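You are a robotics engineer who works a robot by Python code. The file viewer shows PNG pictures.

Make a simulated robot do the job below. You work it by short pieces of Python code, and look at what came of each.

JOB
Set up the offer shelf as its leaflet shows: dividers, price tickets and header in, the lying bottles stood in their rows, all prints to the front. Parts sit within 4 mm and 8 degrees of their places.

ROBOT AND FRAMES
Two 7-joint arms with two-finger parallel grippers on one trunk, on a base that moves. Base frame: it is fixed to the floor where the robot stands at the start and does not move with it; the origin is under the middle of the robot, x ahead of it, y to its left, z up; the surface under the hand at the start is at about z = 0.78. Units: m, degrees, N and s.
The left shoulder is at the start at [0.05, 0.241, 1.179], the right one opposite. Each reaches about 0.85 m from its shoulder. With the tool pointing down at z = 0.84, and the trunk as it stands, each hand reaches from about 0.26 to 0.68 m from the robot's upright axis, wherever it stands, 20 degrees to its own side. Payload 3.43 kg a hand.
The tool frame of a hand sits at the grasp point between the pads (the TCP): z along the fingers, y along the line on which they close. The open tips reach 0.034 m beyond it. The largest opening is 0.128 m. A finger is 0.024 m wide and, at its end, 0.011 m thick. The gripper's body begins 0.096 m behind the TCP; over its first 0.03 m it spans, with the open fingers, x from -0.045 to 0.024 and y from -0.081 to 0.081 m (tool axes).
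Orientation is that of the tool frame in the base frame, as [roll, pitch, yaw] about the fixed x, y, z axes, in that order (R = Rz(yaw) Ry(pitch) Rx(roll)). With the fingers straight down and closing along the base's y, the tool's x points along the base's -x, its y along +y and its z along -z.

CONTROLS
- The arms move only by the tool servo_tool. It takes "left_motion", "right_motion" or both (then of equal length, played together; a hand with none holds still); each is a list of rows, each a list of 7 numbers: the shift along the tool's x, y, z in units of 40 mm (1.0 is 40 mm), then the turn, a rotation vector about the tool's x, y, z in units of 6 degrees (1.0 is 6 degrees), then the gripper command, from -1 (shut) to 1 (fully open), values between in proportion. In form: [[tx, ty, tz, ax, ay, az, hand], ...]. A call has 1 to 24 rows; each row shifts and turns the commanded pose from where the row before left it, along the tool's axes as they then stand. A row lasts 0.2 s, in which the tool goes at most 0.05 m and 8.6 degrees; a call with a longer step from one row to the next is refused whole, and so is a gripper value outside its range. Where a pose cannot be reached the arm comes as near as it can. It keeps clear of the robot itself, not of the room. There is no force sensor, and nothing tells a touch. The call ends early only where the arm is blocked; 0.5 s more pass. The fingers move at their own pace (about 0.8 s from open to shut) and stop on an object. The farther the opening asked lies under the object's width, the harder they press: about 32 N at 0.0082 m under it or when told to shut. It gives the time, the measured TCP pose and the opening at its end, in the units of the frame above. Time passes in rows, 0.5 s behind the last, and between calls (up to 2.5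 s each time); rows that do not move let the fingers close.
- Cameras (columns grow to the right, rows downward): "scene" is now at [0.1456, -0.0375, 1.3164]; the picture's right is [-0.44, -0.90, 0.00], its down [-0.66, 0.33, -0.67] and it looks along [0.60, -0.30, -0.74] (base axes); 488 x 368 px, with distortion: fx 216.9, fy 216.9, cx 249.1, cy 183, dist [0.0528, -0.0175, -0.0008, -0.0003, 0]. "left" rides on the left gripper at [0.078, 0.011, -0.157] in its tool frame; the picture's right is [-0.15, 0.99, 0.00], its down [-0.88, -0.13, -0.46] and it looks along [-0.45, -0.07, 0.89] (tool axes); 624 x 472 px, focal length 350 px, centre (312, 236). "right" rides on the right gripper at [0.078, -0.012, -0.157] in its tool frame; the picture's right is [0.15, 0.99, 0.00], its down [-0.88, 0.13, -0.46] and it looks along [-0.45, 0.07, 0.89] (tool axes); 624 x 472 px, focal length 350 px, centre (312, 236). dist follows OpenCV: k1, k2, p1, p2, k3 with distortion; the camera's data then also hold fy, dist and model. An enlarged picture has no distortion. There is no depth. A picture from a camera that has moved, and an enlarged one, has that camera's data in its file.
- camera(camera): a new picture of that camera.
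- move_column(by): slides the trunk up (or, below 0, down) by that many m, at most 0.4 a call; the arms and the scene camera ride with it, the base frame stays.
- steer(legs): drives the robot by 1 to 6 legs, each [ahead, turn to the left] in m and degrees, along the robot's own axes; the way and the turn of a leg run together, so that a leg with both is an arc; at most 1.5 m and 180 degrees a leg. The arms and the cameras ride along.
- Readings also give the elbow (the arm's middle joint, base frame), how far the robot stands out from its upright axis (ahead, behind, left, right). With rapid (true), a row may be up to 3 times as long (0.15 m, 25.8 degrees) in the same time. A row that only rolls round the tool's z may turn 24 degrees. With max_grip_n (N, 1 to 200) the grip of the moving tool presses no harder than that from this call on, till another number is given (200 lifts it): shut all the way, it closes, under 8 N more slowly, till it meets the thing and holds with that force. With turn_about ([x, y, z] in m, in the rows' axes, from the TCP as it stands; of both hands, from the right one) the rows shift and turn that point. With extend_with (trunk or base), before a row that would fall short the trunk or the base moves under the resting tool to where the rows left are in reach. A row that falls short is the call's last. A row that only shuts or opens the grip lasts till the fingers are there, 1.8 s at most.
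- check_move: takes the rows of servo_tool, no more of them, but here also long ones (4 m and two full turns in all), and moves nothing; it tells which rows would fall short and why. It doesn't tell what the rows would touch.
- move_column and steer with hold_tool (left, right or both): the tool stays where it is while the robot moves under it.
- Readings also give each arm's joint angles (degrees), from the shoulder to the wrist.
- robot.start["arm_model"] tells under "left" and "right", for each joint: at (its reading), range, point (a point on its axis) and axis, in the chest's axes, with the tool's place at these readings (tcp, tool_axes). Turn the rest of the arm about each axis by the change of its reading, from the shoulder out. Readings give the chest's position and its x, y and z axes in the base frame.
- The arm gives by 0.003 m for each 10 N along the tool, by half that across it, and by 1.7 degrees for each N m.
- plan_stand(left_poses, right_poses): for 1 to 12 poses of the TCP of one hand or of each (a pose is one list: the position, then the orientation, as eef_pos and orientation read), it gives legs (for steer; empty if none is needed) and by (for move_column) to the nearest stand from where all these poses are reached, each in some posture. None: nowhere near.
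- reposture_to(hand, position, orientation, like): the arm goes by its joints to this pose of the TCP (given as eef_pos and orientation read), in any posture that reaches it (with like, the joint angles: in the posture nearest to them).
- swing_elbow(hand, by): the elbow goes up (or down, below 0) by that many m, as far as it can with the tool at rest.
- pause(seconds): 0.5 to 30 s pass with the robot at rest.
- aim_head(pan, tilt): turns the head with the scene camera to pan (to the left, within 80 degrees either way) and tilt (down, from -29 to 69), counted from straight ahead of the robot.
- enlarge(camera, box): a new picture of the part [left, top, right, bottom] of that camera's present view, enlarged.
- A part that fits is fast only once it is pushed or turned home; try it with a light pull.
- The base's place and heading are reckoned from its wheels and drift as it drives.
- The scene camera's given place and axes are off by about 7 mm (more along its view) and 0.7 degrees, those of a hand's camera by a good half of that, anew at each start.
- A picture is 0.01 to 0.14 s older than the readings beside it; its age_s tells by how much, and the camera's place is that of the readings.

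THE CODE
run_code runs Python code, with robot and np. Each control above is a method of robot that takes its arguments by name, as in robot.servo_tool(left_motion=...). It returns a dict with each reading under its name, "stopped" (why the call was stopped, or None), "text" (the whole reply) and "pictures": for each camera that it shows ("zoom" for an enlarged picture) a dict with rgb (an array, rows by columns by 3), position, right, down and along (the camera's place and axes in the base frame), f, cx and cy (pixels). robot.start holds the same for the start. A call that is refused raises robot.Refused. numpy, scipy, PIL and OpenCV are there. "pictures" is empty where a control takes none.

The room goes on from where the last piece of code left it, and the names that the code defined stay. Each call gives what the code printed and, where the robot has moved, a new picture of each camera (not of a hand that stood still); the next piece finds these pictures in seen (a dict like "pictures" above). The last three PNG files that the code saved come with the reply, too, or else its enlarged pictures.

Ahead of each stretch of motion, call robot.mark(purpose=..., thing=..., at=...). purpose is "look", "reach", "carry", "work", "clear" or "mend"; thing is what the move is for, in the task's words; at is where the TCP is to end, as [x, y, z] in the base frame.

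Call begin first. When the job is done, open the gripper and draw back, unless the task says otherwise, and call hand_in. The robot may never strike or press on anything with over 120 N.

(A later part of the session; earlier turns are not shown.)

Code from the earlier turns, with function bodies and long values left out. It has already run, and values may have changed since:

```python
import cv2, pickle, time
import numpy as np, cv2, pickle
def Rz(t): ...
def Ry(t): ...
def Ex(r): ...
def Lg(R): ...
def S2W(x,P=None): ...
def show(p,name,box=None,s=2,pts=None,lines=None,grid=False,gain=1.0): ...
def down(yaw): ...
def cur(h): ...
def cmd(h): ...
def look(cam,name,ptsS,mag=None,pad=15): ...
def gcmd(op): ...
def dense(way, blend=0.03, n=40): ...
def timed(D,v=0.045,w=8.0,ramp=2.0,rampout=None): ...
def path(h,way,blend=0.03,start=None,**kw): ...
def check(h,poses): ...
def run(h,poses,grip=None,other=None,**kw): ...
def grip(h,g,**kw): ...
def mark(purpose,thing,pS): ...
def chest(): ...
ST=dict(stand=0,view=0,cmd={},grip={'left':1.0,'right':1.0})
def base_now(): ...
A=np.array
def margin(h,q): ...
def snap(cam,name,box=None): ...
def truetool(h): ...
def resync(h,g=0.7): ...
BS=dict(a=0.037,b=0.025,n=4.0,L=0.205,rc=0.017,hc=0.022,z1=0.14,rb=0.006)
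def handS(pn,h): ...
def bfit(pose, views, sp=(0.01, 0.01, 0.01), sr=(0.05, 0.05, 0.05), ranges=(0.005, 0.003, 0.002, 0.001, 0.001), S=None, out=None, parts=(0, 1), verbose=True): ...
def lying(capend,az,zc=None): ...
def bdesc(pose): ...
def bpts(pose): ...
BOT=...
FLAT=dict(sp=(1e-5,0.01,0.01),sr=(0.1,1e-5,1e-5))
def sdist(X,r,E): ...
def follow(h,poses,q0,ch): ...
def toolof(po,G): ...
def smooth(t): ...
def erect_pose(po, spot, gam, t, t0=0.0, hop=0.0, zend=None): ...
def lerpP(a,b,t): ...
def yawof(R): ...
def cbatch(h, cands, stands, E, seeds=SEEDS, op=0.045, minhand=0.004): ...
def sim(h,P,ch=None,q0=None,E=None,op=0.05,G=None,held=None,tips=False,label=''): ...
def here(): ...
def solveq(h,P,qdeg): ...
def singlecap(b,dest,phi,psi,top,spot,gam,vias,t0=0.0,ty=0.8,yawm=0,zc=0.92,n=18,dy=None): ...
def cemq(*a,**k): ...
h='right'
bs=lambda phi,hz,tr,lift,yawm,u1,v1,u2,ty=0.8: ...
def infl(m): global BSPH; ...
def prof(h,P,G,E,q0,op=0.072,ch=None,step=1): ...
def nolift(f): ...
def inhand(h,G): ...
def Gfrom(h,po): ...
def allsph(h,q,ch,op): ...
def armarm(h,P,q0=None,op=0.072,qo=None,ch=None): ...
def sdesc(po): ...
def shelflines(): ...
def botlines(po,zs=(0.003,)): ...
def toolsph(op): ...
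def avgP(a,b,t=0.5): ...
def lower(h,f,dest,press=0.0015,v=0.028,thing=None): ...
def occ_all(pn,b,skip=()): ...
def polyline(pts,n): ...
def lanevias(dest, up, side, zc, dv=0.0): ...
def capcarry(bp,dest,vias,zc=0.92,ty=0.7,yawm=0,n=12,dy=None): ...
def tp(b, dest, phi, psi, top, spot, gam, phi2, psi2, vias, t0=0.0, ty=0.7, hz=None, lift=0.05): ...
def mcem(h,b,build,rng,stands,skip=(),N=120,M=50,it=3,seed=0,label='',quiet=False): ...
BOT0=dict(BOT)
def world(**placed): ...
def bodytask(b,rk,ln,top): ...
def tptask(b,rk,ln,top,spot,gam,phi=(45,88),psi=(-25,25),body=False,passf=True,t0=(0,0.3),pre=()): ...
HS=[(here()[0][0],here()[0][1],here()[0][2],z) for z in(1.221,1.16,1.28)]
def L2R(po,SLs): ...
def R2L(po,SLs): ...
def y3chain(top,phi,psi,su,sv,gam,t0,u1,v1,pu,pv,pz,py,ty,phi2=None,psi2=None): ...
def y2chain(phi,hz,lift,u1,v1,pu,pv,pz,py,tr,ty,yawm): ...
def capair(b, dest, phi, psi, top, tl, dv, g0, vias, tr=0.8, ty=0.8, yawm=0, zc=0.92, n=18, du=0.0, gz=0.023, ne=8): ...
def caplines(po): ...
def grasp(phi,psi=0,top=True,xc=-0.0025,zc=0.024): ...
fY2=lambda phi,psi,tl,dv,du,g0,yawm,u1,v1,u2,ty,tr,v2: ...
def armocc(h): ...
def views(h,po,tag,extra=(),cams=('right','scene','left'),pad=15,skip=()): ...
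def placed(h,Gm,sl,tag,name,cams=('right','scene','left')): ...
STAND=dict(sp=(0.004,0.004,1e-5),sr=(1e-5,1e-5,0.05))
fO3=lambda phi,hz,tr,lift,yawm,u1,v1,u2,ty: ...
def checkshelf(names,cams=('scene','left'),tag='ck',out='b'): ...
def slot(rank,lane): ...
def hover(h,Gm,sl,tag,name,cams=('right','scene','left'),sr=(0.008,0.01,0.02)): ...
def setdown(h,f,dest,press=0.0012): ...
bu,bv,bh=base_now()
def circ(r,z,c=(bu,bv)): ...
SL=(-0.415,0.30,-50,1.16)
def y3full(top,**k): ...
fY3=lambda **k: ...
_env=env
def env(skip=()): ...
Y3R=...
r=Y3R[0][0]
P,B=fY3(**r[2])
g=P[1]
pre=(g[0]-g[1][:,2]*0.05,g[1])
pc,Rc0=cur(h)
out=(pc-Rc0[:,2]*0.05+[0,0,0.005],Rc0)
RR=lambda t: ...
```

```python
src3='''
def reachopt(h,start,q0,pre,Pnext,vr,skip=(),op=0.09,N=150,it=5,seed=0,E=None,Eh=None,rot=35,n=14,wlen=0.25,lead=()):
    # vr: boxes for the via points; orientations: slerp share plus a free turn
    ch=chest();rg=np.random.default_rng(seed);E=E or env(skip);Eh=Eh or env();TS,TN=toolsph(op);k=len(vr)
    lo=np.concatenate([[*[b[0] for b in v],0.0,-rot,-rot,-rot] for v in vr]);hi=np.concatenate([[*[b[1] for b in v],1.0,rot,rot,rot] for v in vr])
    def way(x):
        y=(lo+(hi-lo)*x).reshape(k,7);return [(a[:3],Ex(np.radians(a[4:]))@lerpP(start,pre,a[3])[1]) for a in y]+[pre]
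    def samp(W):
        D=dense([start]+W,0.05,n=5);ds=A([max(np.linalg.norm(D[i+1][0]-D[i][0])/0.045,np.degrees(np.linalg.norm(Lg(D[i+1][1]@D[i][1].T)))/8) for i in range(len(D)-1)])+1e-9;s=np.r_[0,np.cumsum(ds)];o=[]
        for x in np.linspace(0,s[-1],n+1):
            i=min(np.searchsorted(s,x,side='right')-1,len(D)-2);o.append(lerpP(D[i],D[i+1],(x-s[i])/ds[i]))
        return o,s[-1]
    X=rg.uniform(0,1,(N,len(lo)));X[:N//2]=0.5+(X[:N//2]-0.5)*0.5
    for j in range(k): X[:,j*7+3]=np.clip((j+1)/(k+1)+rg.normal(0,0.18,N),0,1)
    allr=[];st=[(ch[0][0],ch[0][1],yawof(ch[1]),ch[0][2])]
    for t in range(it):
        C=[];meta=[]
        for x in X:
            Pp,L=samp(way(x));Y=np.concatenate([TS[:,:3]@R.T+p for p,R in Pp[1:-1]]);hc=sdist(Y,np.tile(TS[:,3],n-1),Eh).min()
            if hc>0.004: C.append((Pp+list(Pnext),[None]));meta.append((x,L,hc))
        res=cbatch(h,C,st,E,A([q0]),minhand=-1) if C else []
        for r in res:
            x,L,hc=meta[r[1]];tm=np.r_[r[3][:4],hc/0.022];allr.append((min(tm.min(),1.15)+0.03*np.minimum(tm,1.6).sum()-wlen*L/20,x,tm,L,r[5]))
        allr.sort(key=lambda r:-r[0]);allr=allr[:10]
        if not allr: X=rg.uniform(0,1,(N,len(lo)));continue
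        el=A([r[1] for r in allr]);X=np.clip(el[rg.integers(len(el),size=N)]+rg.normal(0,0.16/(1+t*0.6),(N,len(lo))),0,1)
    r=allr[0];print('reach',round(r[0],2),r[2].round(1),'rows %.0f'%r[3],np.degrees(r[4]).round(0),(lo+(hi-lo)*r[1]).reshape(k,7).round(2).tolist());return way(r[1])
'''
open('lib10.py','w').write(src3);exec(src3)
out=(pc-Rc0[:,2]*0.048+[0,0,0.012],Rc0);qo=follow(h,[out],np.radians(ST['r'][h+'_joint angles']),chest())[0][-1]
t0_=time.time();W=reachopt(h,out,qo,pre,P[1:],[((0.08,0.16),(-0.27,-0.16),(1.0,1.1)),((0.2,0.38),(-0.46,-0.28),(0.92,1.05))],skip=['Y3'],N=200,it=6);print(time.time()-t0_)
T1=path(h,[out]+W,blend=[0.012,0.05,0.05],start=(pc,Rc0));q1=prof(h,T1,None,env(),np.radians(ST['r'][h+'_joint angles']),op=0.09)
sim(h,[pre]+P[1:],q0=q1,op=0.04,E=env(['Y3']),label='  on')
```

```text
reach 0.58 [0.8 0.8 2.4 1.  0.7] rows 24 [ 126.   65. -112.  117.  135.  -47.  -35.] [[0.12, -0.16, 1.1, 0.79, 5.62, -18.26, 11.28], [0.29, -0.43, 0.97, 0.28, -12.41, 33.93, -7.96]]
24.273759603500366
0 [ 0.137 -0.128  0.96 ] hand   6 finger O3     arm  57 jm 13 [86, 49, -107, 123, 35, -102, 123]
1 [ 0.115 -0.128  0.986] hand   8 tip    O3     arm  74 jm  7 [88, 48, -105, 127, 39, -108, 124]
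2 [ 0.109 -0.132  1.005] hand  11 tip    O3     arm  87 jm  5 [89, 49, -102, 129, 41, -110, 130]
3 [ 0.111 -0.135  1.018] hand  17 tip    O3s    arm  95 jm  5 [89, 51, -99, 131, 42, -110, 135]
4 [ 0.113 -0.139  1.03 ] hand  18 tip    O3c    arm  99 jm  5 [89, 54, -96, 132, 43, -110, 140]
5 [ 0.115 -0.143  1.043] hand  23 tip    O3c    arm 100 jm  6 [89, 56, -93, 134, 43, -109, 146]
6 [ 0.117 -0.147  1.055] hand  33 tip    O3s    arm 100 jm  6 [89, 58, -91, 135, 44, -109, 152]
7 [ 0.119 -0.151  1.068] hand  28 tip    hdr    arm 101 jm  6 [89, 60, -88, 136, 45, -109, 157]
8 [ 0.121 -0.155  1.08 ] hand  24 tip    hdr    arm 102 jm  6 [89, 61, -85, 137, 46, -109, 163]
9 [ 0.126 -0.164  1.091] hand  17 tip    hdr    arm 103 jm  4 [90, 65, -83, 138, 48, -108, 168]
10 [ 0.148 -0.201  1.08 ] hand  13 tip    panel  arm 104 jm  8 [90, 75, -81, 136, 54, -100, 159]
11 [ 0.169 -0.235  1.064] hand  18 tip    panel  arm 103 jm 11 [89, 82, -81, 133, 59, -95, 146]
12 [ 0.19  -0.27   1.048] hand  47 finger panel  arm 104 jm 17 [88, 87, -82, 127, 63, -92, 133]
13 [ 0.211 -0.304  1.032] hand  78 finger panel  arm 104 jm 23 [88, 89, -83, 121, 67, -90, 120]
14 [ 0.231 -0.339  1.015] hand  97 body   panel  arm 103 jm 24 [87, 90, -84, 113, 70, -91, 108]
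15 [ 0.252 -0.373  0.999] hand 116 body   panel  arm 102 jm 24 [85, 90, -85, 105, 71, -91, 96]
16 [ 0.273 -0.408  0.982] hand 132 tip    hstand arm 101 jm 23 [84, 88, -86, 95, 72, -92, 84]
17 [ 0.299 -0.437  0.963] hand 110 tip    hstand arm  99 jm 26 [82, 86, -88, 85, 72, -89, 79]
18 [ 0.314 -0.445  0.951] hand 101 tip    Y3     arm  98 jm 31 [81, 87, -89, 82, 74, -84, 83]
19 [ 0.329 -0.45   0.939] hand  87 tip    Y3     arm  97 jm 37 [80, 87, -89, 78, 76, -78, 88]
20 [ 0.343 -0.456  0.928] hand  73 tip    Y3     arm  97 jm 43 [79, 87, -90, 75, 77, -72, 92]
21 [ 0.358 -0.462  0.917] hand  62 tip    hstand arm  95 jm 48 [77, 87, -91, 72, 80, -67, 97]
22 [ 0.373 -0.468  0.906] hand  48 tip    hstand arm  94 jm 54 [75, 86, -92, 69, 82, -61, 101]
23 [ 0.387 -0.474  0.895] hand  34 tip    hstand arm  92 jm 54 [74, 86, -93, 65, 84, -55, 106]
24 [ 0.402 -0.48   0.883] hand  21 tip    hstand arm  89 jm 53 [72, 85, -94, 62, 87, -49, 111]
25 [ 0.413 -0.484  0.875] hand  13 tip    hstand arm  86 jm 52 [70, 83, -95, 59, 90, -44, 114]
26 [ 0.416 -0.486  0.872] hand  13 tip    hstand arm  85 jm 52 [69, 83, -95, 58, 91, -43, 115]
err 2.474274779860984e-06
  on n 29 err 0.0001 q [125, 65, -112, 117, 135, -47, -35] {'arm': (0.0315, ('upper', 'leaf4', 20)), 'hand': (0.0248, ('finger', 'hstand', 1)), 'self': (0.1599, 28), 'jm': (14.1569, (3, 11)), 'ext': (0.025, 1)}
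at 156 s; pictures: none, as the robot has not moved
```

```python
def ori(al,be,ta): return Rz(np.radians(be))@Ry(-np.radians(ta))@Rz(-np.radians(be))@down(al)
qc=np.radians(ST['r'][h+'_joint angles'])
out=(pc-Rc0[:,2]*0.068,Rc0)
for o1,o2,z1,z2 in[((-35,-35,40),(-70,-35,22),1.0,0.98),((-25,-25,30),(-60,-10,18),1.0,0.98),((-45,-40,45),(-75,-40,35),1.0,0.96),((-20,-20,25),(-50,10,15),1.0,0.98),((-20,-30,35),(-60,-45,35),1.0,0.96)]:
    way=[out,(A([0.105,-0.24,z1]),ori(*o1)),(A([0.26,-0.40,z2]),ori(*o2)),pre]
    T1=path(h,way,blend=[0.012,0.05,0.06],start=(pc,Rc0));q1=sim(h,T1[2:-1],q0=follow(h,T1[:2],qc,chest())[0][-1],op=0.09,tips=True,label='reach')
    sim(h,[pre]+P[1:],q0=q1,op=0.04,E=env(['Y3']),label='  on')
```

```text
reach n 15 err 0.0000 q [88, 84, -115, 62, 90, -43, 118] {'arm': (0.0821, ('fore', 'leaf4', 0)), 'hand': (-0.0056, ('tip', 'O3s', 2)), 'self': (0.1152, 0), 'jm': (1.1459, (6, 1)), 'ext': (0.0668, 14)}
  on n 29 err 0.0001 q [136, 63, -125, 117, 142, -43, -41] {'arm': (-0.0004, ('upper', 'leaf4', 19)), 'hand': (0.0247, ('finger', 'hstand', 1)), 'self': (0.1599, 28), 'jm': (1.1459, (3, 12)), 'ext': (0.025, 1)}
reach n 14 err 0.0000 q [79, 85, -105, 62, 89, -43, 116] {'arm': (0.0847, ('fore', 'leaf4', 0)), 'hand': (-0.0023, ('tip', 'O3s', 2)), 'self': (0.1158, 0), 'jm': (2.8668, (6, 0)), 'ext': (0.0668, 13)}
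  on n 29 err 0.0001 q [136, 63, -125, 117, 142, -43, -41] {'arm': (-0.0004, ('upper', 'leaf4', 19)), 'hand': (0.0248, ('finger', 'hstand', 1)), 'self': (0.1599, 28), 'jm': (1.1459, (3, 12)), 'ext': (0.025, 1)}
reach n 16 err 0.0000 q [96, 84, -126, 62, 90, -41, 120] {'arm': (0.0786, ('wrist', 'leaf4', 7)), 'hand': (-0.0052, ('tip', 'O3s', 2)), 'self': (0.115, 0), 'jm': (1.1459, (6, 0)), 'ext': (0.0686, 15)}
  on n 29 err 0.0002 q [136, 63, -125, 117, 142, -43, -41] {'arm': (-0.0004, ('upper', 'leaf4', 19)), 'hand': (0.0247, ('finger', 'hstand', 1)), 'self': (0.1599, 28), 'jm': (1.1459, (3, 12)), 'ext': (0.0251, 1)}
reach n 15 err 0.0000 q [80, 84, -106, 61, 91, -43, 115] {'arm': (0.0852, ('fore', 'leaf4', 0)), 'hand': (0.0, ('tip', 'O3', 2)), 'self': (0.1157, 0), 'jm': (3.703, (6, 0)), 'ext': (0.0653, 14)}
  on n 29 err 0.0001 q [136, 63, -125, 117, 142, -43, -41] {'arm': (-0.0004, ('upper', 'leaf4', 19)), 'hand': (0.0248, ('finger', 'hstand', 1)), 'self': (0.1599, 28), 'jm': (1.1459, (3, 12)), 'ext': (0.025, 1)}
reach n 14 err 0.0000 q [76, 84, -102, 62, 87, -44, 118] {'arm': (0.0848, ('fore', 'leaf4', 0)), 'hand': (0.0008, ('tip', 'O3', 1)), 'self': (0.1159, 0), 'jm': (1.2619, (6, 2)), 'ext': (0.0665, 13)}
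  on n 29 err 0.0001 q [135, 63, -123, 117, 141, -44, -40] {'arm': (0.0038, ('upper', 'leaf4', 19)), 'hand': (0.0248, ('finger', 'hstand', 1)), 'self': (0.1599, 28), 'jm': (2.9902, (3, 12)), 'ext': (0.025, 1)}
at 156 s; pictures: none, as the robot has not moved
```

```python
out0=(pc-Rc0[:,2]*0.035+[0,0,0.01],Rc0);out=(A([0.104,-0.132,1.035]),ori(0,0,38))
D0=path(h,[out0,out],start=(pc,Rc0));qo=follow(h,D0,qc,chest())[0][-1];print(np.degrees(qo).round(0))
W=reachopt(h,out,qo,pre,P[1:],[((0.09,0.16),(-0.29,-0.2),(1.0,1.08)),((0.2,0.38),(-0.46,-0.28),(0.92,1.05))],skip=['Y3'],op=0.05,N=200,it=7,wlen=0.4)
T1=path(h,[out0,out]+W,blend=[0.015,0.02,0.05,0.05],start=(pc,Rc0));q1=prof(h,T1,None,env(),qc,op=0.07)
sim(h,[pre]+P[1:],q0=q1,op=0.04,E=env(['Y3']),label='  on')
```

```text
[  95.   52.  -95.  127.   58. -106.  117.]
reach 0.77 [0.9 0.9 2.6 1.  1. ] rows 14 [ 124.   65. -110.  117.  134.  -47.  -34.] [[0.1, -0.23, 1.08, 0.0, 10.13, 15.69, -4.38], [0.38, -0.38, 0.96, 0.84, -13.55, 23.79, 0.17]]
0 [ 0.137 -0.128  0.96 ] hand  -2 finger O3     arm  57 jm 13 [86, 49, -107, 123, 35, -102, 123]
1 [ 0.118 -0.128  0.987] hand  -2 tip    O3     arm  77 jm  8 [88, 48, -105, 126, 40, -107, 124]
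2 [ 0.107 -0.131  1.022] hand  15 tip    O3s    arm 107 jm  9 [93, 51, -97, 127, 53, -106, 119]
3 [ 0.102 -0.158  1.046] hand  17 tip    O3c    arm 113 jm 11 [96, 60, -92, 131, 63, -104, 116]
4 [ 0.099 -0.198  1.063] hand  34 tip    O3c    arm 113 jm  9 [98, 71, -87, 135, 72, -101, 112]
5 [ 0.113 -0.234  1.069] hand  54 tip    O3c    arm 110 jm 11 [99, 81, -85, 133, 77, -98, 107]
6 [ 0.144 -0.255  1.058] hand  47 tip    panel  arm 108 jm 16 [98, 84, -86, 128, 76, -97, 107]
7 [ 0.177 -0.272  1.044] hand  45 finger panel  arm 106 jm 19 [96, 84, -88, 121, 75, -96, 108]
8 [ 0.21  -0.289  1.03 ] hand  63 finger panel  arm 105 jm 20 [95, 83, -89, 113, 74, -95, 108]
9 [ 0.244 -0.306  1.017] hand  77 body   panel  arm 105 jm 21 [94, 82, -90, 104, 74, -94, 109]
10 [ 0.277 -0.323  1.003] hand  69 cam    panel  arm 104 jm 23 [92, 79, -91, 93, 74, -92, 109]
11 [ 0.31  -0.339  0.989] hand  66 cam    panel  arm 103 jm 24 [91, 75, -92, 81, 75, -91, 109]
12 [ 0.343 -0.356  0.976] hand  89 cam    panel  arm 101 jm 25 [89, 70, -92, 66, 77, -90, 107]
13 [ 0.374 -0.379  0.957] hand  94 tip    Y3     arm  97 jm 29 [87, 66, -93, 52, 78, -86, 105]
14 [ 0.39  -0.407  0.935] hand  76 tip    Y3     arm  93 jm 37 [83, 70, -92, 52, 80, -78, 107]
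15 [ 0.399 -0.433  0.914] hand  58 tip    Y3     arm  89 jm 48 [79, 76, -91, 56, 82, -67, 111]
16 [ 0.408 -0.459  0.893] hand  33 tip    Y3     arm  86 jm 55 [74, 80, -92, 58, 85, -56, 114]
17 [ 0.414 -0.479  0.877] hand  25 tip    hstand arm  85 jm 54 [69, 83, -93, 58, 89, -46, 115]
18 [ 0.416 -0.486  0.872] hand  23 tip    hstand arm  84 jm 53 [68, 83, -94, 58, 90, -43, 115]
err 1.0149193838921054e-05
  on n 29 err 0.0001 q [124, 65, -110, 117, 134, -47, -34] {'arm': (0.0361, ('upper', 'leaf4', 20)), 'hand': (0.0248, ('finger', 'hstand', 1)), 'self': (0.1599, 28), 'jm': (16.2816, (3, 11)), 'ext': (0.025, 1)}
at 156 s; pictures: none, as the robot has not moved
```

```python
resync(h,1.0);c=check(h,T1);print(c);assert 'every row' in c
mark('clear','orange bottle',out[0])
grip(h,gcmd(0.09))
mark('reach','yellow bottle',pre[0])
run(h,T1,[gcmd(0.09)]*3+[gcmd(0.042)]*(len(T1)-3))
snap('right','y3r');look('scene','y3s',bpts(BOT['Y3']),pad=12)
V={'y3r':handS('y3r','right'),'y3s':handS('y3s','right')+armocc(h)}
f=bfit(BOT['Y3'],V,out='a',**FLAT);print(bdesc(BOT['Y3']),'\n',bdesc(f))
for k in V: print(k,bdesc(bfit(f,{k:V[k]},verbose=False,ranges=(0.003,0.002,0.001),**FLAT)))
checkshelf(['G2','Y2','O3'])
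look('right','y3z',[f[0]+f[1][:,2]*0.18],mag=3.5);show('y3z','c',s=1.5,gain=1.4,lines=caplines(f))
```

```text
every row is in reach
right t=157.7 S [ 0.1435 -0.1278  0.949 ] err mm [-0.4  0.2 -2.7] deg [-0.2   0.5   0.07] open 0.0901 q [85.1, 48.9, -107.9, 120.9, 34.5, -100.6, 122.8] elbow [ 0.1  -0.38  1.19] chest [-0.037, -0.4864, 1.2202]
right t=161.9 S [ 0.4166 -0.4856  0.868 ] err mm [ 0.4  0.2 -4.2] deg [-0.01  0.5   0.2 ] open 0.0422 q [64.3, 82.2, -89.8, 56.6, 90.9, -43.3, 113.9] elbow [ 0.05 -0.56  1.19] chest [-0.037, -0.4864, 1.2207]
fit n 192 med mm 0.33 d mm [0.  1.  2.1] deg [-0.25  0.    0.  ]
bottom [ 0.4469 -0.2971  0.8039] capend [ 0.4496 -0.4936  0.8039] az -89.2 elev 0.00 
 bottom [ 0.4475 -0.2992  0.8039] capend [ 0.4511 -0.4957  0.8039] az -88.9 elev -0.00
y3r bottom [ 0.4496 -0.3003  0.8039] capend [ 0.4511 -0.4968  0.8039] az -89.6 elev -0.00
y3s bottom [ 0.4477 -0.299   0.8039] capend [ 0.4498 -0.4955  0.8039] az -89.4 elev -0.00
scene G2 [-0.1 -0.4] yaw 0.5 sd [0.7 0.5]
scene Y2 [2.7 1.3] yaw 0.4 sd [0.7 0.6]
scene O3 [-0.6  0.3] yaw 0.4 sd [0.5 0.3]
left G2 [-1.2 -0.3] yaw 0.3 sd [0.5 0.4]
left Y2 [1.4 0.2] yaw -0.4 sd [0.4 0.2]
left O3 [-1.2  0.8] yaw 0.1 sd [1.7 1.4]
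at 162 s; pictures: scene, right, a.png, b.png, c.png
```

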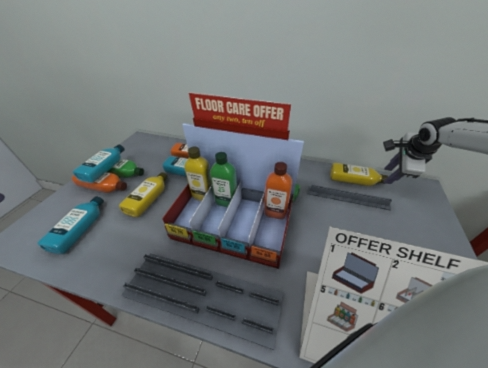

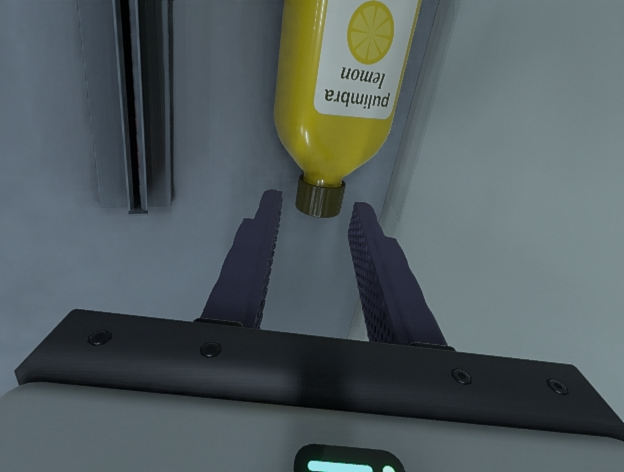

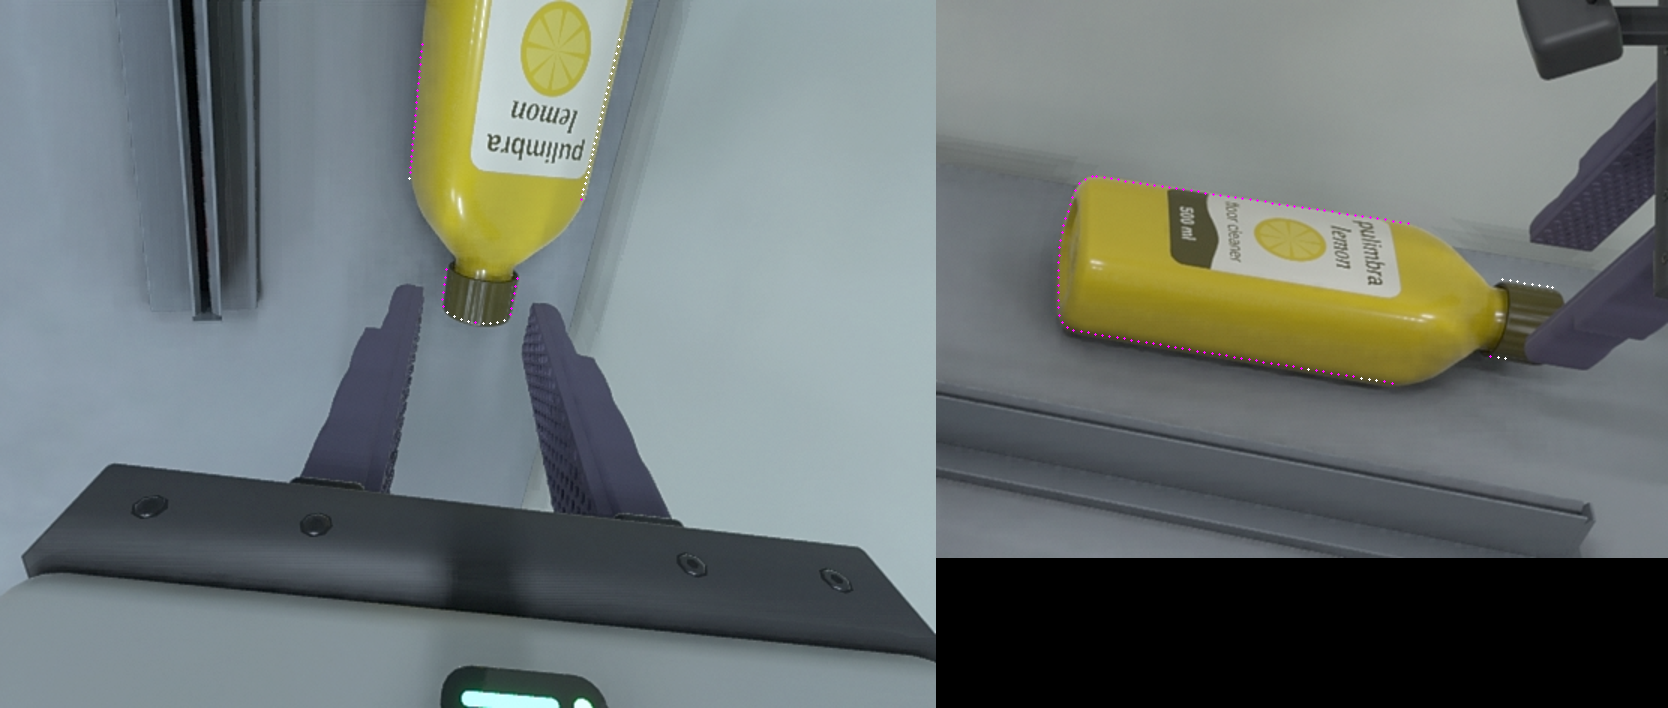

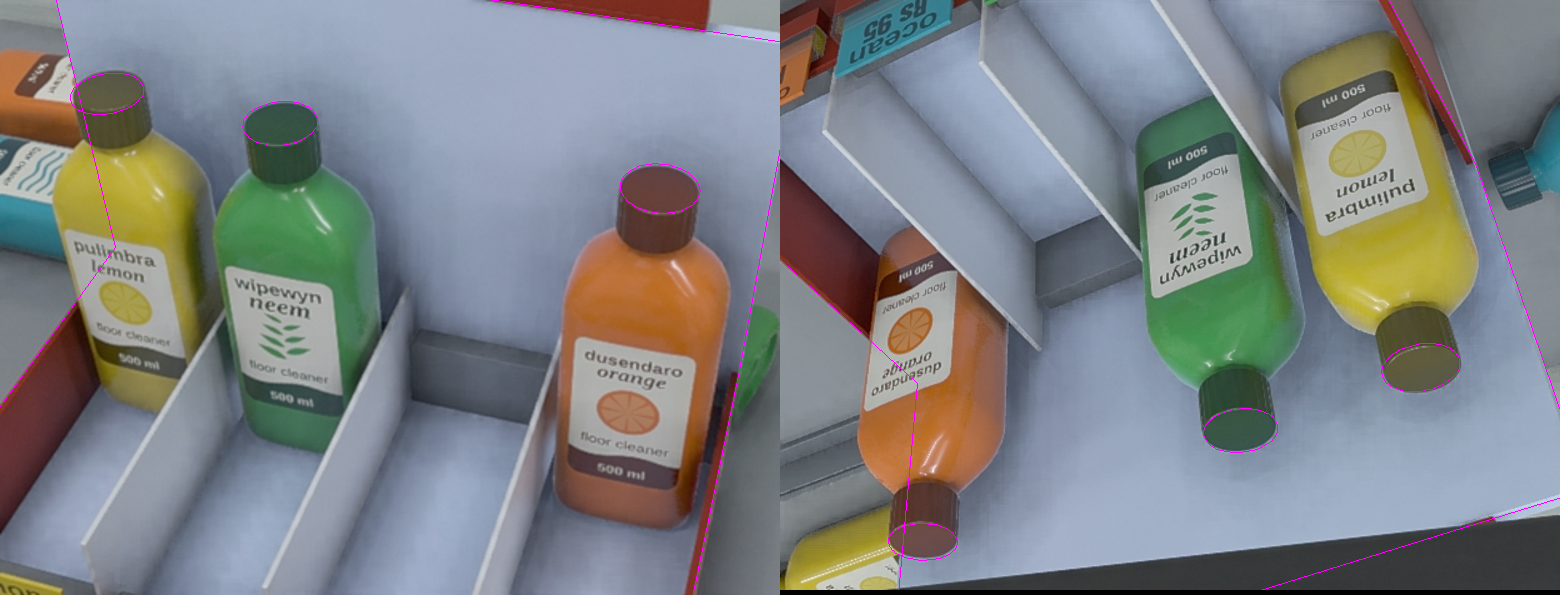

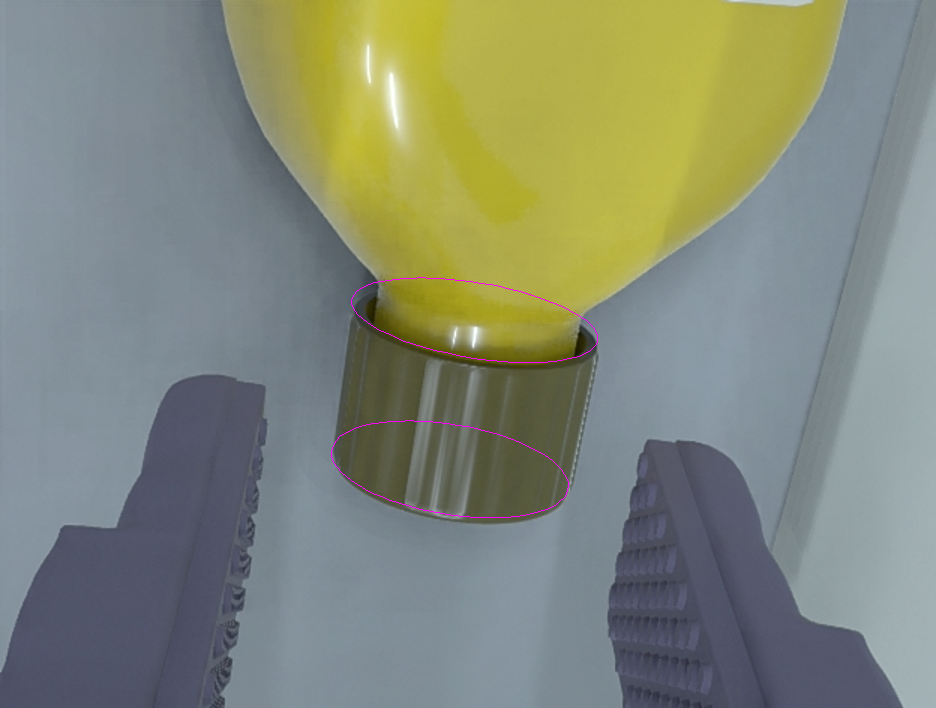

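```python
BOT['Y3']=lying((0.4510,-0.4963),-89.3,0.8038);BOT['Y2']=(slot(0,0)[0]+[0.002,0.0005,0],np.eye(3));BOT['O3']=slot(0,3);BOT0.update({k:BOT[k] for k in('Y2','O3','Y3')})
G=grasp(90,26,False,xc=-0.0015,zc=0.026);g=toolof(BOT['Y3'],G);resync(h,1.0)
T=path(h,[(g[0]-g[1][:,2]*0.028,g[1]),g],blend=0.01,v=0.022)
sim(h,T,op=0.041,E=env(['Y3']),tips=True)
mark('reach','yellow bottle',g[0])
run(h,T+[g],[gcmd(0.0415)]*len(T)+[-1])
op=ST['tool'][h][2];assert 0.027<op<0.036,op
Gm=Gfrom(h,BOT['Y3']);print(Gm[0]-G[0],np.degrees(Lg(Gm[1]@G[1].T)))
ER=[erect_pose(BOT['Y3'],(0.44,-0.39),40.5,t,0.32,0) for t in np.linspace(0,1,19)]
T2=timed(dense([toolof(b,G) for b in ER],blend=0,n=4),v=0.036,w=7,rampout=2.5)
q=prof(h,T2,G,env(['Y3']),np.radians(ST['r'][h+'_joint angles']),op=0.033);print(check(h,T2))
```

```text
n 5 err 0.0000 q [59, 72, -89, 39, 101, -39, 103] {'arm': (0.0578, ('upper', 'leaf4', 4)), 'hand': (0.0047, ('tip', 'table', 4)), 'self': (0.411, 0), 'jm': (37.2379, (4, 4)), 'ext': (0.023, 4)}
right t=164.3 S [ 0.4385 -0.4858  0.8274] err mm [-1.   1.4  0.2] deg [ 0.1 -0.1 -0.3] open 0.0322 q [63.0, 72.7, -96.2, 40.6, 103.9, -38.0, 103.7] elbow [ 0.07 -0.52  1.16] chest [-0.0372, -0.4862, 1.2185]
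[-0.0002 -0.001  -0.0014] [0.2973 0.0997 0.1003]
0 [ 0.439 -0.486  0.832] hand  12 tip    table  held   0 table  tilt 88 arm  63 jm 39 [65, 73, -97, 41, 100, -39, 106]
1 [ 0.439 -0.48   0.848] hand  27 tip    table  held   1 table  tilt 83 arm  71 jm 44 [71, 73, -101, 46, 89, -43, 115]
2 [ 0.439 -0.471  0.868] hand  47 tip    table  held   2 table  tilt 77 arm  78 jm 43 [76, 73, -104, 50, 77, -49, 123]
3 [ 0.439 -0.46   0.887] hand  66 tip    table  held   3 table  tilt 70 arm  83 jm 42 [80, 71, -105, 53, 69, -56, 127]
4 [ 0.439 -0.446  0.905] hand  72 tip    wall   held   3 table  tilt 64 arm  87 jm 40 [83, 67, -107, 53, 63, -63, 130]
5 [ 0.44  -0.433  0.921] hand  71 tip    wall   held   4 table  tilt 57 arm  88 jm 39 [84, 63, -108, 52, 59, -69, 130]
6 [ 0.445 -0.424  0.934] hand  65 tip    wall   held   4 table  tilt 51 arm  88 jm 37 [85, 60, -110, 51, 56, -71, 129]
7 [ 0.451 -0.418  0.944] hand  59 tip    wall   held   4 table  tilt 46 arm  89 jm 35 [86, 59, -112, 51, 52, -72, 127]
8 [ 0.456 -0.414  0.952] hand  52 tip    wall   held   4 table  tilt 41 arm  89 jm 33 [87, 59, -114, 53, 48, -73, 126]
9 [ 0.46  -0.411  0.959] hand  48 tip    wall   held   3 table  tilt 36 arm  90 jm 31 [87, 59, -116, 57, 43, -72, 126]
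10 [ 0.461 -0.409  0.964] hand  47 tip    wall   held   3 table  tilt 31 arm  86 jm 28 [88, 61, -119, 61, 38, -72, 126]
11 [ 0.46  -0.406  0.968] hand  47 tip    wall   held   2 table  tilt 26 arm  83 jm 26 [89, 62, -121, 65, 32, -73, 127]
12 [ 0.456 -0.404  0.971] hand  51 tip    wall   held   2 table  tilt 22 arm  83 jm 24 [89, 64, -123, 70, 25, -73, 129]
13 [ 0.449 -0.401  0.972] hand  58 tip    wall   held   1 table  tilt 17 arm  77 jm 21 [89, 65, -126, 75, 18, -75, 131]
14 [ 0.44  -0.397  0.972] hand  68 tip    wall   held   0 table  tilt 11 arm  73 jm 19 [88, 66, -128, 78, 11, -77, 133]
15 [ 0.427 -0.39   0.97 ] hand  72 cam    hstand held  -1 table  tilt  5 arm  68 jm 16 [86, 65, -131, 80, 6, -82, 136]
16 [ 0.419 -0.383  0.967] hand  63 cam    hstand held  -2 table  tilt  1 arm  61 jm 15 [84, 63, -132, 80, 4, -85, 137]
17 [ 0.416 -0.38   0.966] hand  61 cam    hstand held  -2 table  tilt  0 arm  58 jm 15 [83, 62, -132, 80, 3, -87, 138]
err 1.07037508258503e-05
every row is in reach
at 164 s; pictures: scene, right
```

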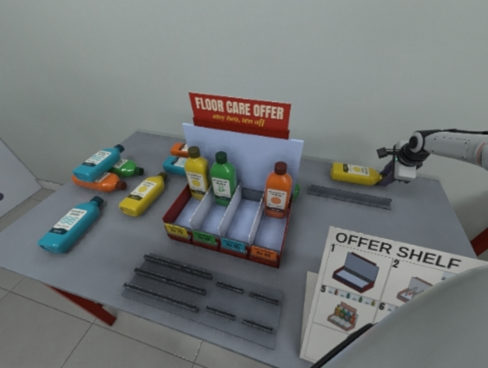

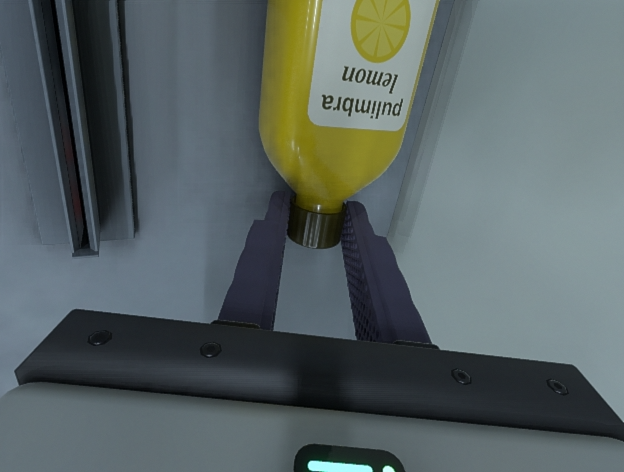

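```python
resync(h,1.0)
ER=[erect_pose(BOT['Y3'],(0.44,-0.39),40.5,t,0.32,0,zend=0.7784) for t in np.linspace(0,1,19)]
T2=timed(dense([cmd(h)]+[toolof(b,Gm) for b in ER[1:]],blend=0,n=4),v=0.036,w=7,rampout=2.5)
mark('carry','yellow bottle',T2[-1][0])
run(h,T2,-1)
po=inhand(h,Gm);V=views(h,po,'y3u',cams=('right','scene'),skip=['Y3'])
f=bfit(po,V,sp=(0.006,0.004,0.002),sr=(0.03,0.06,0.06),ranges=(0.006,0.003,0.002,0.001),out='a');print(sdesc(po),'\n',sdesc(f),'tilt',np.degrees(np.arccos(f[1][2,2])))
```

```text
right t=168.3 S [ 0.4171 -0.3801  0.9682] err mm [2.  0.3 3.9] deg [ 0.47 -0.35  0.4 ] open 0.0322 q [74.8, 64.6, -119.9, 79.5, -2.4, -86.6, 135.1] elbow [ 0.08 -0.47  1.18] chest [-0.0374, -0.4864, 1.2234]
fit n 69 med mm 0.07 d mm [-3.1 -1.4 -1.8] deg [ 0.76 -0.22 -0.44]
bottom [ 0.4432 -0.388   0.7824] rot(u,v,z) deg [  0.59  -0.12 -48.4 ] 
 bottom [ 0.4413 -0.386   0.7806] rot(u,v,z) deg [  1.21  -0.65 -48.84] tilt 1.3337044836297964
at 168 s; pictures: scene, right, a.png
```

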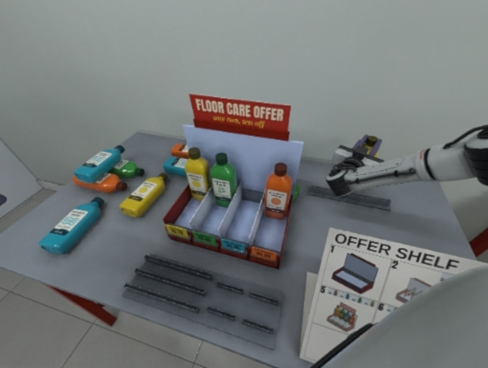

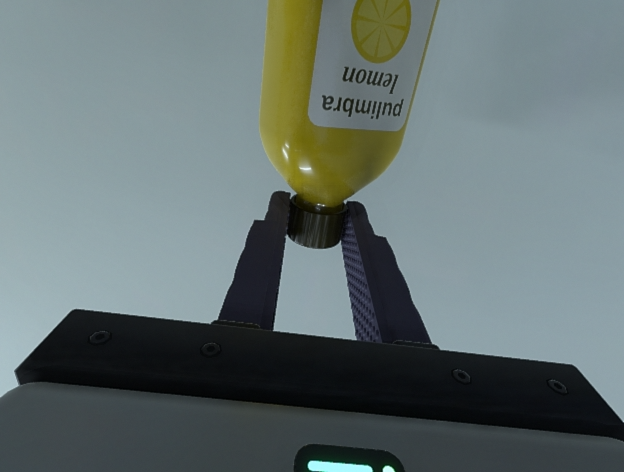

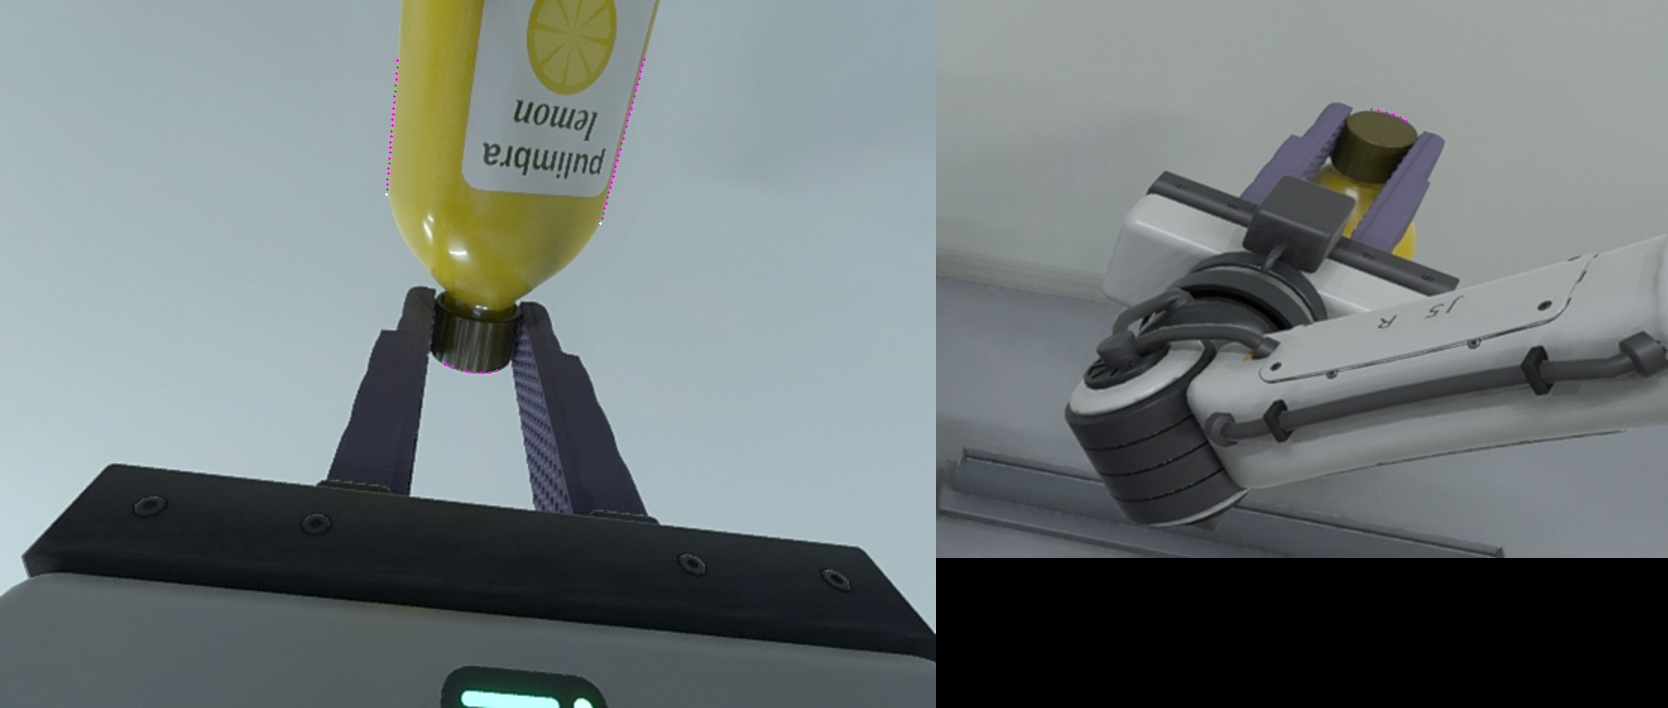

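```python
stY=(A([0.4415,-0.3870,0.7786]),Rz(np.radians(-48.7)));qc=np.radians(ST['r'][h+'_joint angles'])
def y3b(phi2,psi2,u1,v1,z1,pu,pv,pz,py,ty,v2,yawm):
    P=[toolof(stY,grasp(90+(phi2-90)*t,26+(psi2-26)*t,False)) for t in np.linspace(0,1,5)];B=[None]*5;G=grasp(phi2,psi2,False);y0=yawof(stY[1])
    for p,f in polyline([stY[0],[*stY[0][:2],0.85],[u1,v1,z1],[0.07,v2,max(z1,pz-0.02)],[pu,pv,pz]],14):
        c=(p,Rz(np.radians(y0+(py-y0)*smooth(f/ty)+yawm*np.sin(np.pi*f))));P.append(toolof(c,G));B.append(c)
    y3b.G=G;y3b.park=c;return P,B
def fixcem(h,b,build,rng,q0,N=200,it=5,seed=0,n=3,skip=(),post=None):
    E=env([b,*skip]);rg=np.random.default_rng(seed);ks=list(rng);lo=A([rng[k][0] for k in ks],float);hi=A([rng[k][1] for k in ks],float);X=rg.uniform(0,1,(N,len(ks)));allr=[]
    for k in range(it):
        ps=[dict(zip(ks,lo+(hi-lo)*x)) for x in X]
        for r in cbatch(h,[build(**p) for p in ps],here(),E,A([q0])): allr.append((r[0],X[r[1]],ps[r[1]],r[3],r[4],r[5]))
        allr.sort(key=lambda r:-r[0]);allr=allr[:10]
        if not allr: print('none',cbatch.why);X=rg.uniform(0,1,(N,len(ks)));continue
        el=A([r[1] for r in allr]);X=np.clip(el[rg.integers(len(el),size=N)]+rg.normal(0,0.17/(1+k*0.6),(N,len(ks))),0,1)
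    for r in allr[:n]: print(b,round(r[0],2),r[3].round(1),{k:round(float(v),3) for k,v in r[2].items()},np.degrees(r[5]).round(0).astype(int).tolist())
    return allr
rr=fixcem(h,'Y3',y3b,dict(phi2=(35,55),psi2=(15,45),u1=(0.25,0.36),v1=(-0.38,-0.26),z1=(0.88,0.97),pu=(-0.07,-0.01),pv=(-0.1,0.0),pz=(0.97,0.985),py=(40,80),ty=(0.5,1.0),v2=(-0.24,-0.2),yawm=(-40,20)),qc)
def Lphase(pk,G,q):
    pL=R2L(pk,SL);y0=yawof(pL[1]);d=slot(1,0)
    Q=[toolof(L2R((p,Rz(np.radians(y0*(1-smooth(f/0.65))))),SL),G) for p,f in polyline([pL[0],[-0.02,0.11,0.92],[0.1,0.1275,0.91],d[0]],10)]
    qs,em=follow(h,Q,q,chest());print('L',pL[0].round(3),round(y0),round(em,4),[int(margin(h,q).min()) for q in qs],np.degrees(qs[-1]).round(0))
for r in rr[:3]: y3b(**r[2]);Lphase(y3b.park,y3b.G,r[5])
P,B=y3b(**rr[0][2]);prof(h,P,None,env(['Y3']),qc,op=0.05)
```

```text
Y3 1.62 [1.5 1.4 3.5 4.5 4.8] {'phi2': 43.808, 'psi2': 43.638, 'u1': 0.305, 'v1': -0.329, 'z1': 0.936, 'pu': -0.01, 'pv': -0.005, 'pz': 0.977, 'py': 70.309, 'ty': 0.749, 'v2': -0.219, 'yawm': 7.147} [118, 62, -99, 112, 122, -58, -20]
Y3 1.62 [1.5 1.4 3.3 4.5 4.8] {'phi2': 47.661, 'psi2': 39.637, 'u1': 0.307, 'v1': -0.335, 'z1': 0.936, 'pu': -0.016, 'pv': 0.0, 'pz': 0.975, 'py': 71.074, 'ty': 0.802, 'v2': -0.223, 'yawm': 15.671} [118, 64, -101, 116, 119, -51, -16]
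Y3 1.62 [1.5 1.4 3.1 4.4 4.5] {'phi2': 38.075, 'psi2': 45.0, 'u1': 0.279, 'v1': -0.291, 'z1': 0.955, 'pu': -0.032, 'pv': -0.032, 'pz': 0.973, 'py': 75.226, 'ty': 0.911, 'v2': -0.208, 'yawm': 15.851} [119, 61, -98, 113, 124, -65, -23]
L [-0.211 -0.14   0.913] -26 0.0 [30, 31, 34, 39, 39, 35, 25, 14, 11, 12] [ 98. -11. -96.  58. 124. -49. -34.]
L [-0.205 -0.134  0.911] -25 0.0 [25, 26, 30, 35, 41, 37, 28, 18, 16, 15] [ 98.  -7. -97.  66. 120. -42. -27.]
L [-0.235 -0.115  0.909] -21 0.0 [30, 32, 36, 39, 38, 30, 21, 9, 6, 7] [100. -16. -96.  51. 125. -57. -36.]
0 [ 0.419 -0.378  0.967] hand  60 cam    hstand arm  58 jm 27 [75, 64, -120, 78, -2, -86, 134]
1 [ 0.42  -0.38   0.972] hand  86 tip    wall   arm  81 jm 28 [82, 73, -119, 87, 3, -75, 125]
2 [ 0.421 -0.382  0.976] hand  87 tip    wall   arm  97 jm 30 [88, 80, -117, 91, 12, -64, 112]
3 [ 0.423 -0.384  0.98 ] hand  88 tip    wall   arm 102 jm 33 [94, 84, -114, 90, 29, -55, 92]
4 [ 0.427 -0.386  0.983] hand  90 tip    wall   arm 105 jm 35 [98, 84, -112, 83, 51, -53, 69]
5 [ 0.427 -0.387  1.036] hand  92 tip    wall   arm 107 jm 39 [104, 88, -108, 85, 56, -57, 56]
6 [ 0.4   -0.378  1.071] hand 114 tip    wall   arm 102 jm 43 [108, 94, -104, 91, 61, -59, 42]
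7 [ 0.36  -0.364  1.098] hand 149 tip    wall   arm  90 jm 45 [111, 100, -100, 99, 71, -61, 25]
8 [ 0.32  -0.35   1.124] hand 171 finger panel  arm  81 jm 43 [114, 104, -96, 101, 85, -65, 4]
9 [ 0.28  -0.333  1.142] hand 141 tip    panel  arm  77 jm 42 [117, 105, -93, 100, 98, -71, -15]
10 [ 0.237 -0.313  1.146] hand 117 tip    panel  arm  77 jm 38 [118, 105, -94, 99, 110, -77, -31]
11 [ 0.194 -0.292  1.151] hand 108 tip    panel  arm  82 jm 33 [119, 102, -95, 99, 118, -82, -43]
12 [ 0.15  -0.269  1.155] hand  92 tip    panel  arm  88 jm 29 [119, 100, -96, 101, 125, -86, -50]
13 [ 0.105 -0.246  1.159] hand 101 tip    panel  arm  95 jm 28 [120, 97, -97, 106, 129, -87, -52]
14 [ 0.07  -0.213  1.163] hand 101 tip    leaf4  arm 104 jm 32 [120, 93, -97, 110, 131, -83, -49]
15 [ 0.052 -0.164  1.168] hand 101 body   hdr    arm 115 jm 31 [119, 87, -98, 113, 130, -76, -43]
16 [ 0.033 -0.116  1.173] hand  95 body   hdr    arm 126 jm 30 [118, 79, -98, 114, 128, -69, -36]
17 [ 0.014 -0.067  1.177] hand 109 body   hdr    arm 133 jm 30 [118, 71, -99, 114, 125, -63, -28]
18 [-0.004 -0.019  1.182] hand 127 body   hdr    arm 140 jm 32 [118, 62, -100, 112, 122, -58, -20]
err 1.7811879355244402e-05
at 168 s; pictures: none, as the robot has not moved
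```

```python
pY3=rr[1][2];stY=(A([0.4420,-0.3870,0.7786]),Rz(np.radians(-48.7)));P,B=y3b(**pY3);G=y3b.G
resync(h,1.0);pc,Rc0=cmd(h);dn=(pc-[0,0,0.003],Rc0)
T=timed(dense([dn]+P[1:5],blend=0,n=5),v=0.03,w=8,ramp=1,rampout=1.5);print(len(T))
mark('reach','yellow bottle',P[4][0])
run(h,[dn,dn]+T,[-1]+[gcmd(0.052)]*(len(T)+1))
snap('right','y3v');look('scene','y3vs',bpts(stY),pad=10)
V={'y3v':handS('y3v','right'),'y3vs':handS('y3vs','right')+armocc(h)}
f=bfit(stY,V,out='a',**STAND);print(sdesc(f))
x,R=truetool(h);print('cap in tool',(R.T@(f[0]+[0,0,BS['L']-BS['hc']/2]-x)*1000).round(1))
```

```text
7
right t=170.9 S [ 0.4256 -0.3851  0.9775] err mm [-0.6 -0.7 -4.9] deg [-0.52  0.14 -0.13] open 0.0525 q [92.3, 83.3, -108.1, 85.4, 42.4, -56.0, 79.4] elbow [ 0.05 -0.56  1.22] chest [-0.0369, -0.4866, 1.2233]
fit n 160 med mm 0.33 d mm [-2.  -1.3  0. ] deg [-0.    0.    2.33]
bottom [ 0.4397 -0.3864  0.7786] rot(u,v,z) deg [  0.     0.   -46.37]
cap in tool [ 0.2  1.1 19.3]
at 171 s; pictures: scene, right, a.png
```

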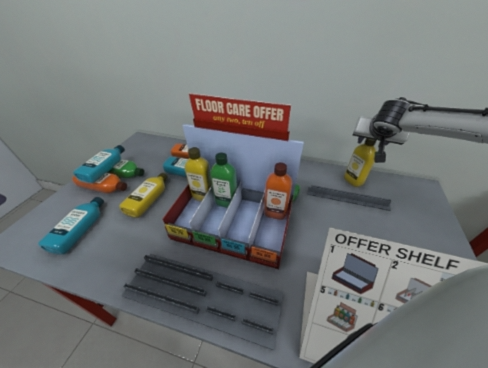

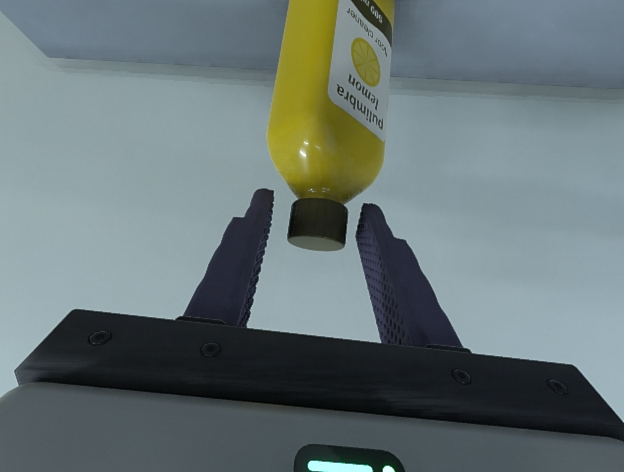

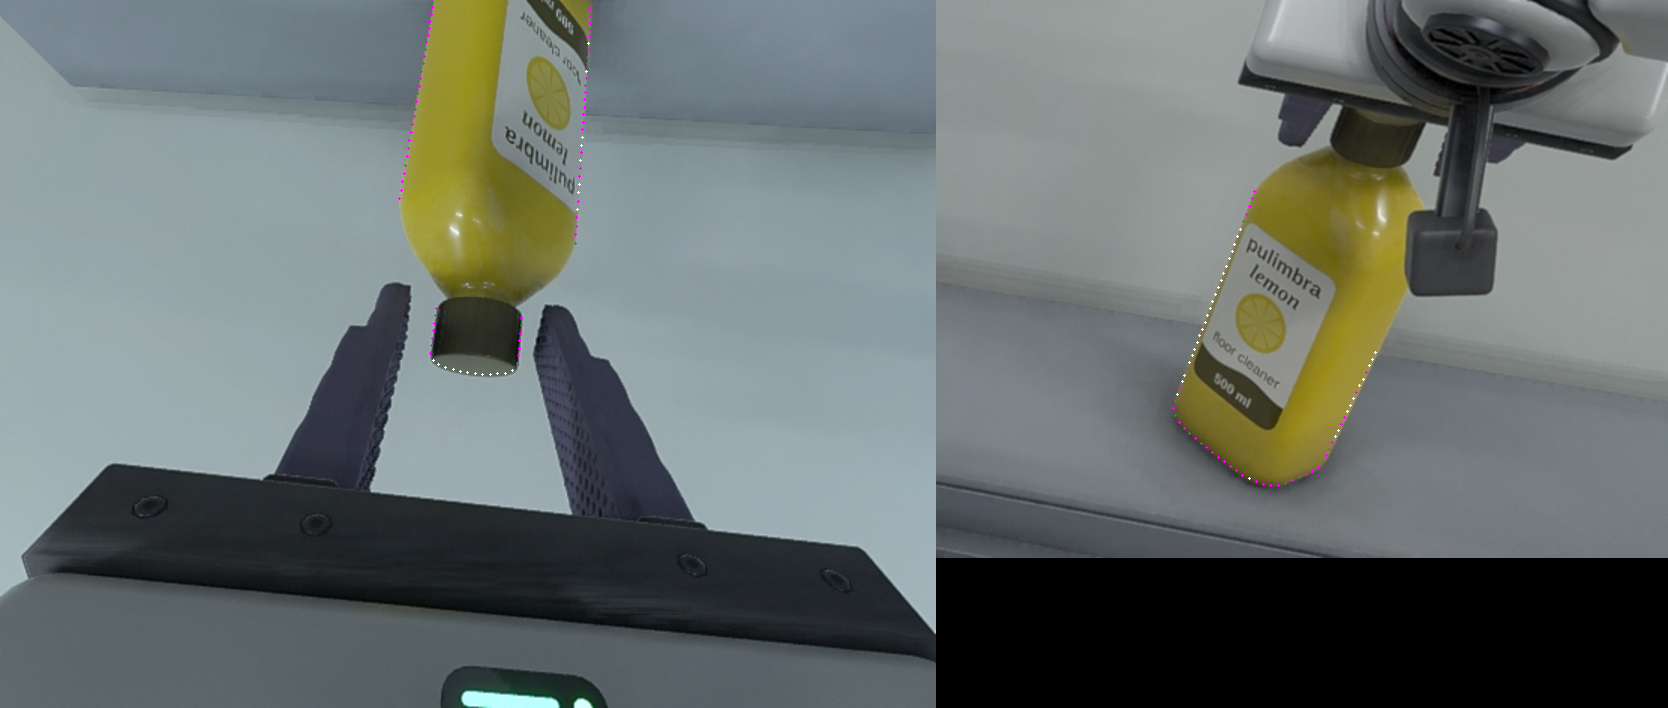

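```python
stY=(A([0.4399,-0.3865,0.7792]),Rz(np.radians(-47.5)));P,B=y3b(**pY3);G=y3b.G;resync(h,1.0)
run(h,[P[4],P[4]],[gcmd(0.045),-1]);op=ST['tool'][h][2];assert 0.027<op<0.036,op
GY=Gfrom(h,stY);print(GY[0]-G[0])
T=timed(dense([cmd(h)]+P[5:],blend=0.01,n=6),v=0.042,w=7.5,rampout=2.5)
q=sim(h,T,op=0.033,E=env(['Y3']),G=GY,held=(3,99),tips=True);c=check(h,T);print(c,armarm(h,T));assert 'every row' in c
mark('carry','yellow bottle',T[-1][0])
run(h,T,-1)
po=inhand(h,GY);V=views(h,po,'y3k',skip=['Y3'])
f=bfit(po,V,sp=(0.003,0.002,0.002),sr=(0.01,0.02,0.05),ranges=(0.004,0.003,0.002,0.001,0.001),out='a');print(sdesc(po),'\n',sdesc(f),bfit.sd.round(4))
```

```text
right t=171.9 S [ 0.4242 -0.3839  0.9835] err mm [0.2 0.4 0.5] deg [-0.    0.47 -0.01] open 0.0324 q [92.8, 84.5, -107.5, 86.4, 43.3, -55.5, 77.3] elbow [ 0.04 -0.56  1.22] chest [-0.0369, -0.4867, 1.2233]
[-0.0002  0.0004  0.0005]
 n 25 err 0.0000 q [115, 64, -98, 116, 118, -52, -15] {'arm': (0.0749, ('upper', 'leaf4', 11)), 'hand': (0.089, ('body', 'hdr', 20)), 'self': (0.1734, 24), 'jm': (27.477, (4, 22)), 'ext': (0.1405, 0), 'held': (0.0435, ('O3', 18))}
every row is in reach (0.191, 'tip', 'tip', 24)
right t=177.8 S [-0.0097 -0.0133  1.1801] err mm [0.7 1.8 1.3] deg [-0.13  0.46  0.11] open 0.0324 q [119.1, 63.6, -101.3, 115.2, 120.2, -51.8, -15.9] elbow [ 0.08 -0.48  1.29] chest [-0.0356, -0.4868, 1.2186]
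fit n 262 med mm 0.34 d mm [-1.8 -0.5  0.6] deg [0.2  0.34 1.06]
bottom [-0.0174  0.0028  0.976 ] rot(u,v,z) deg [ 0.66  0.42 71.19] 
 bottom [-0.018   0.0004  0.9766] rot(u,v,z) deg [ 0.63  0.83 72.25] [0.0002 0.0003 0.0005 0.0051 0.0039 0.011 ]
at 178 s; pictures: scene, right, a.png
```

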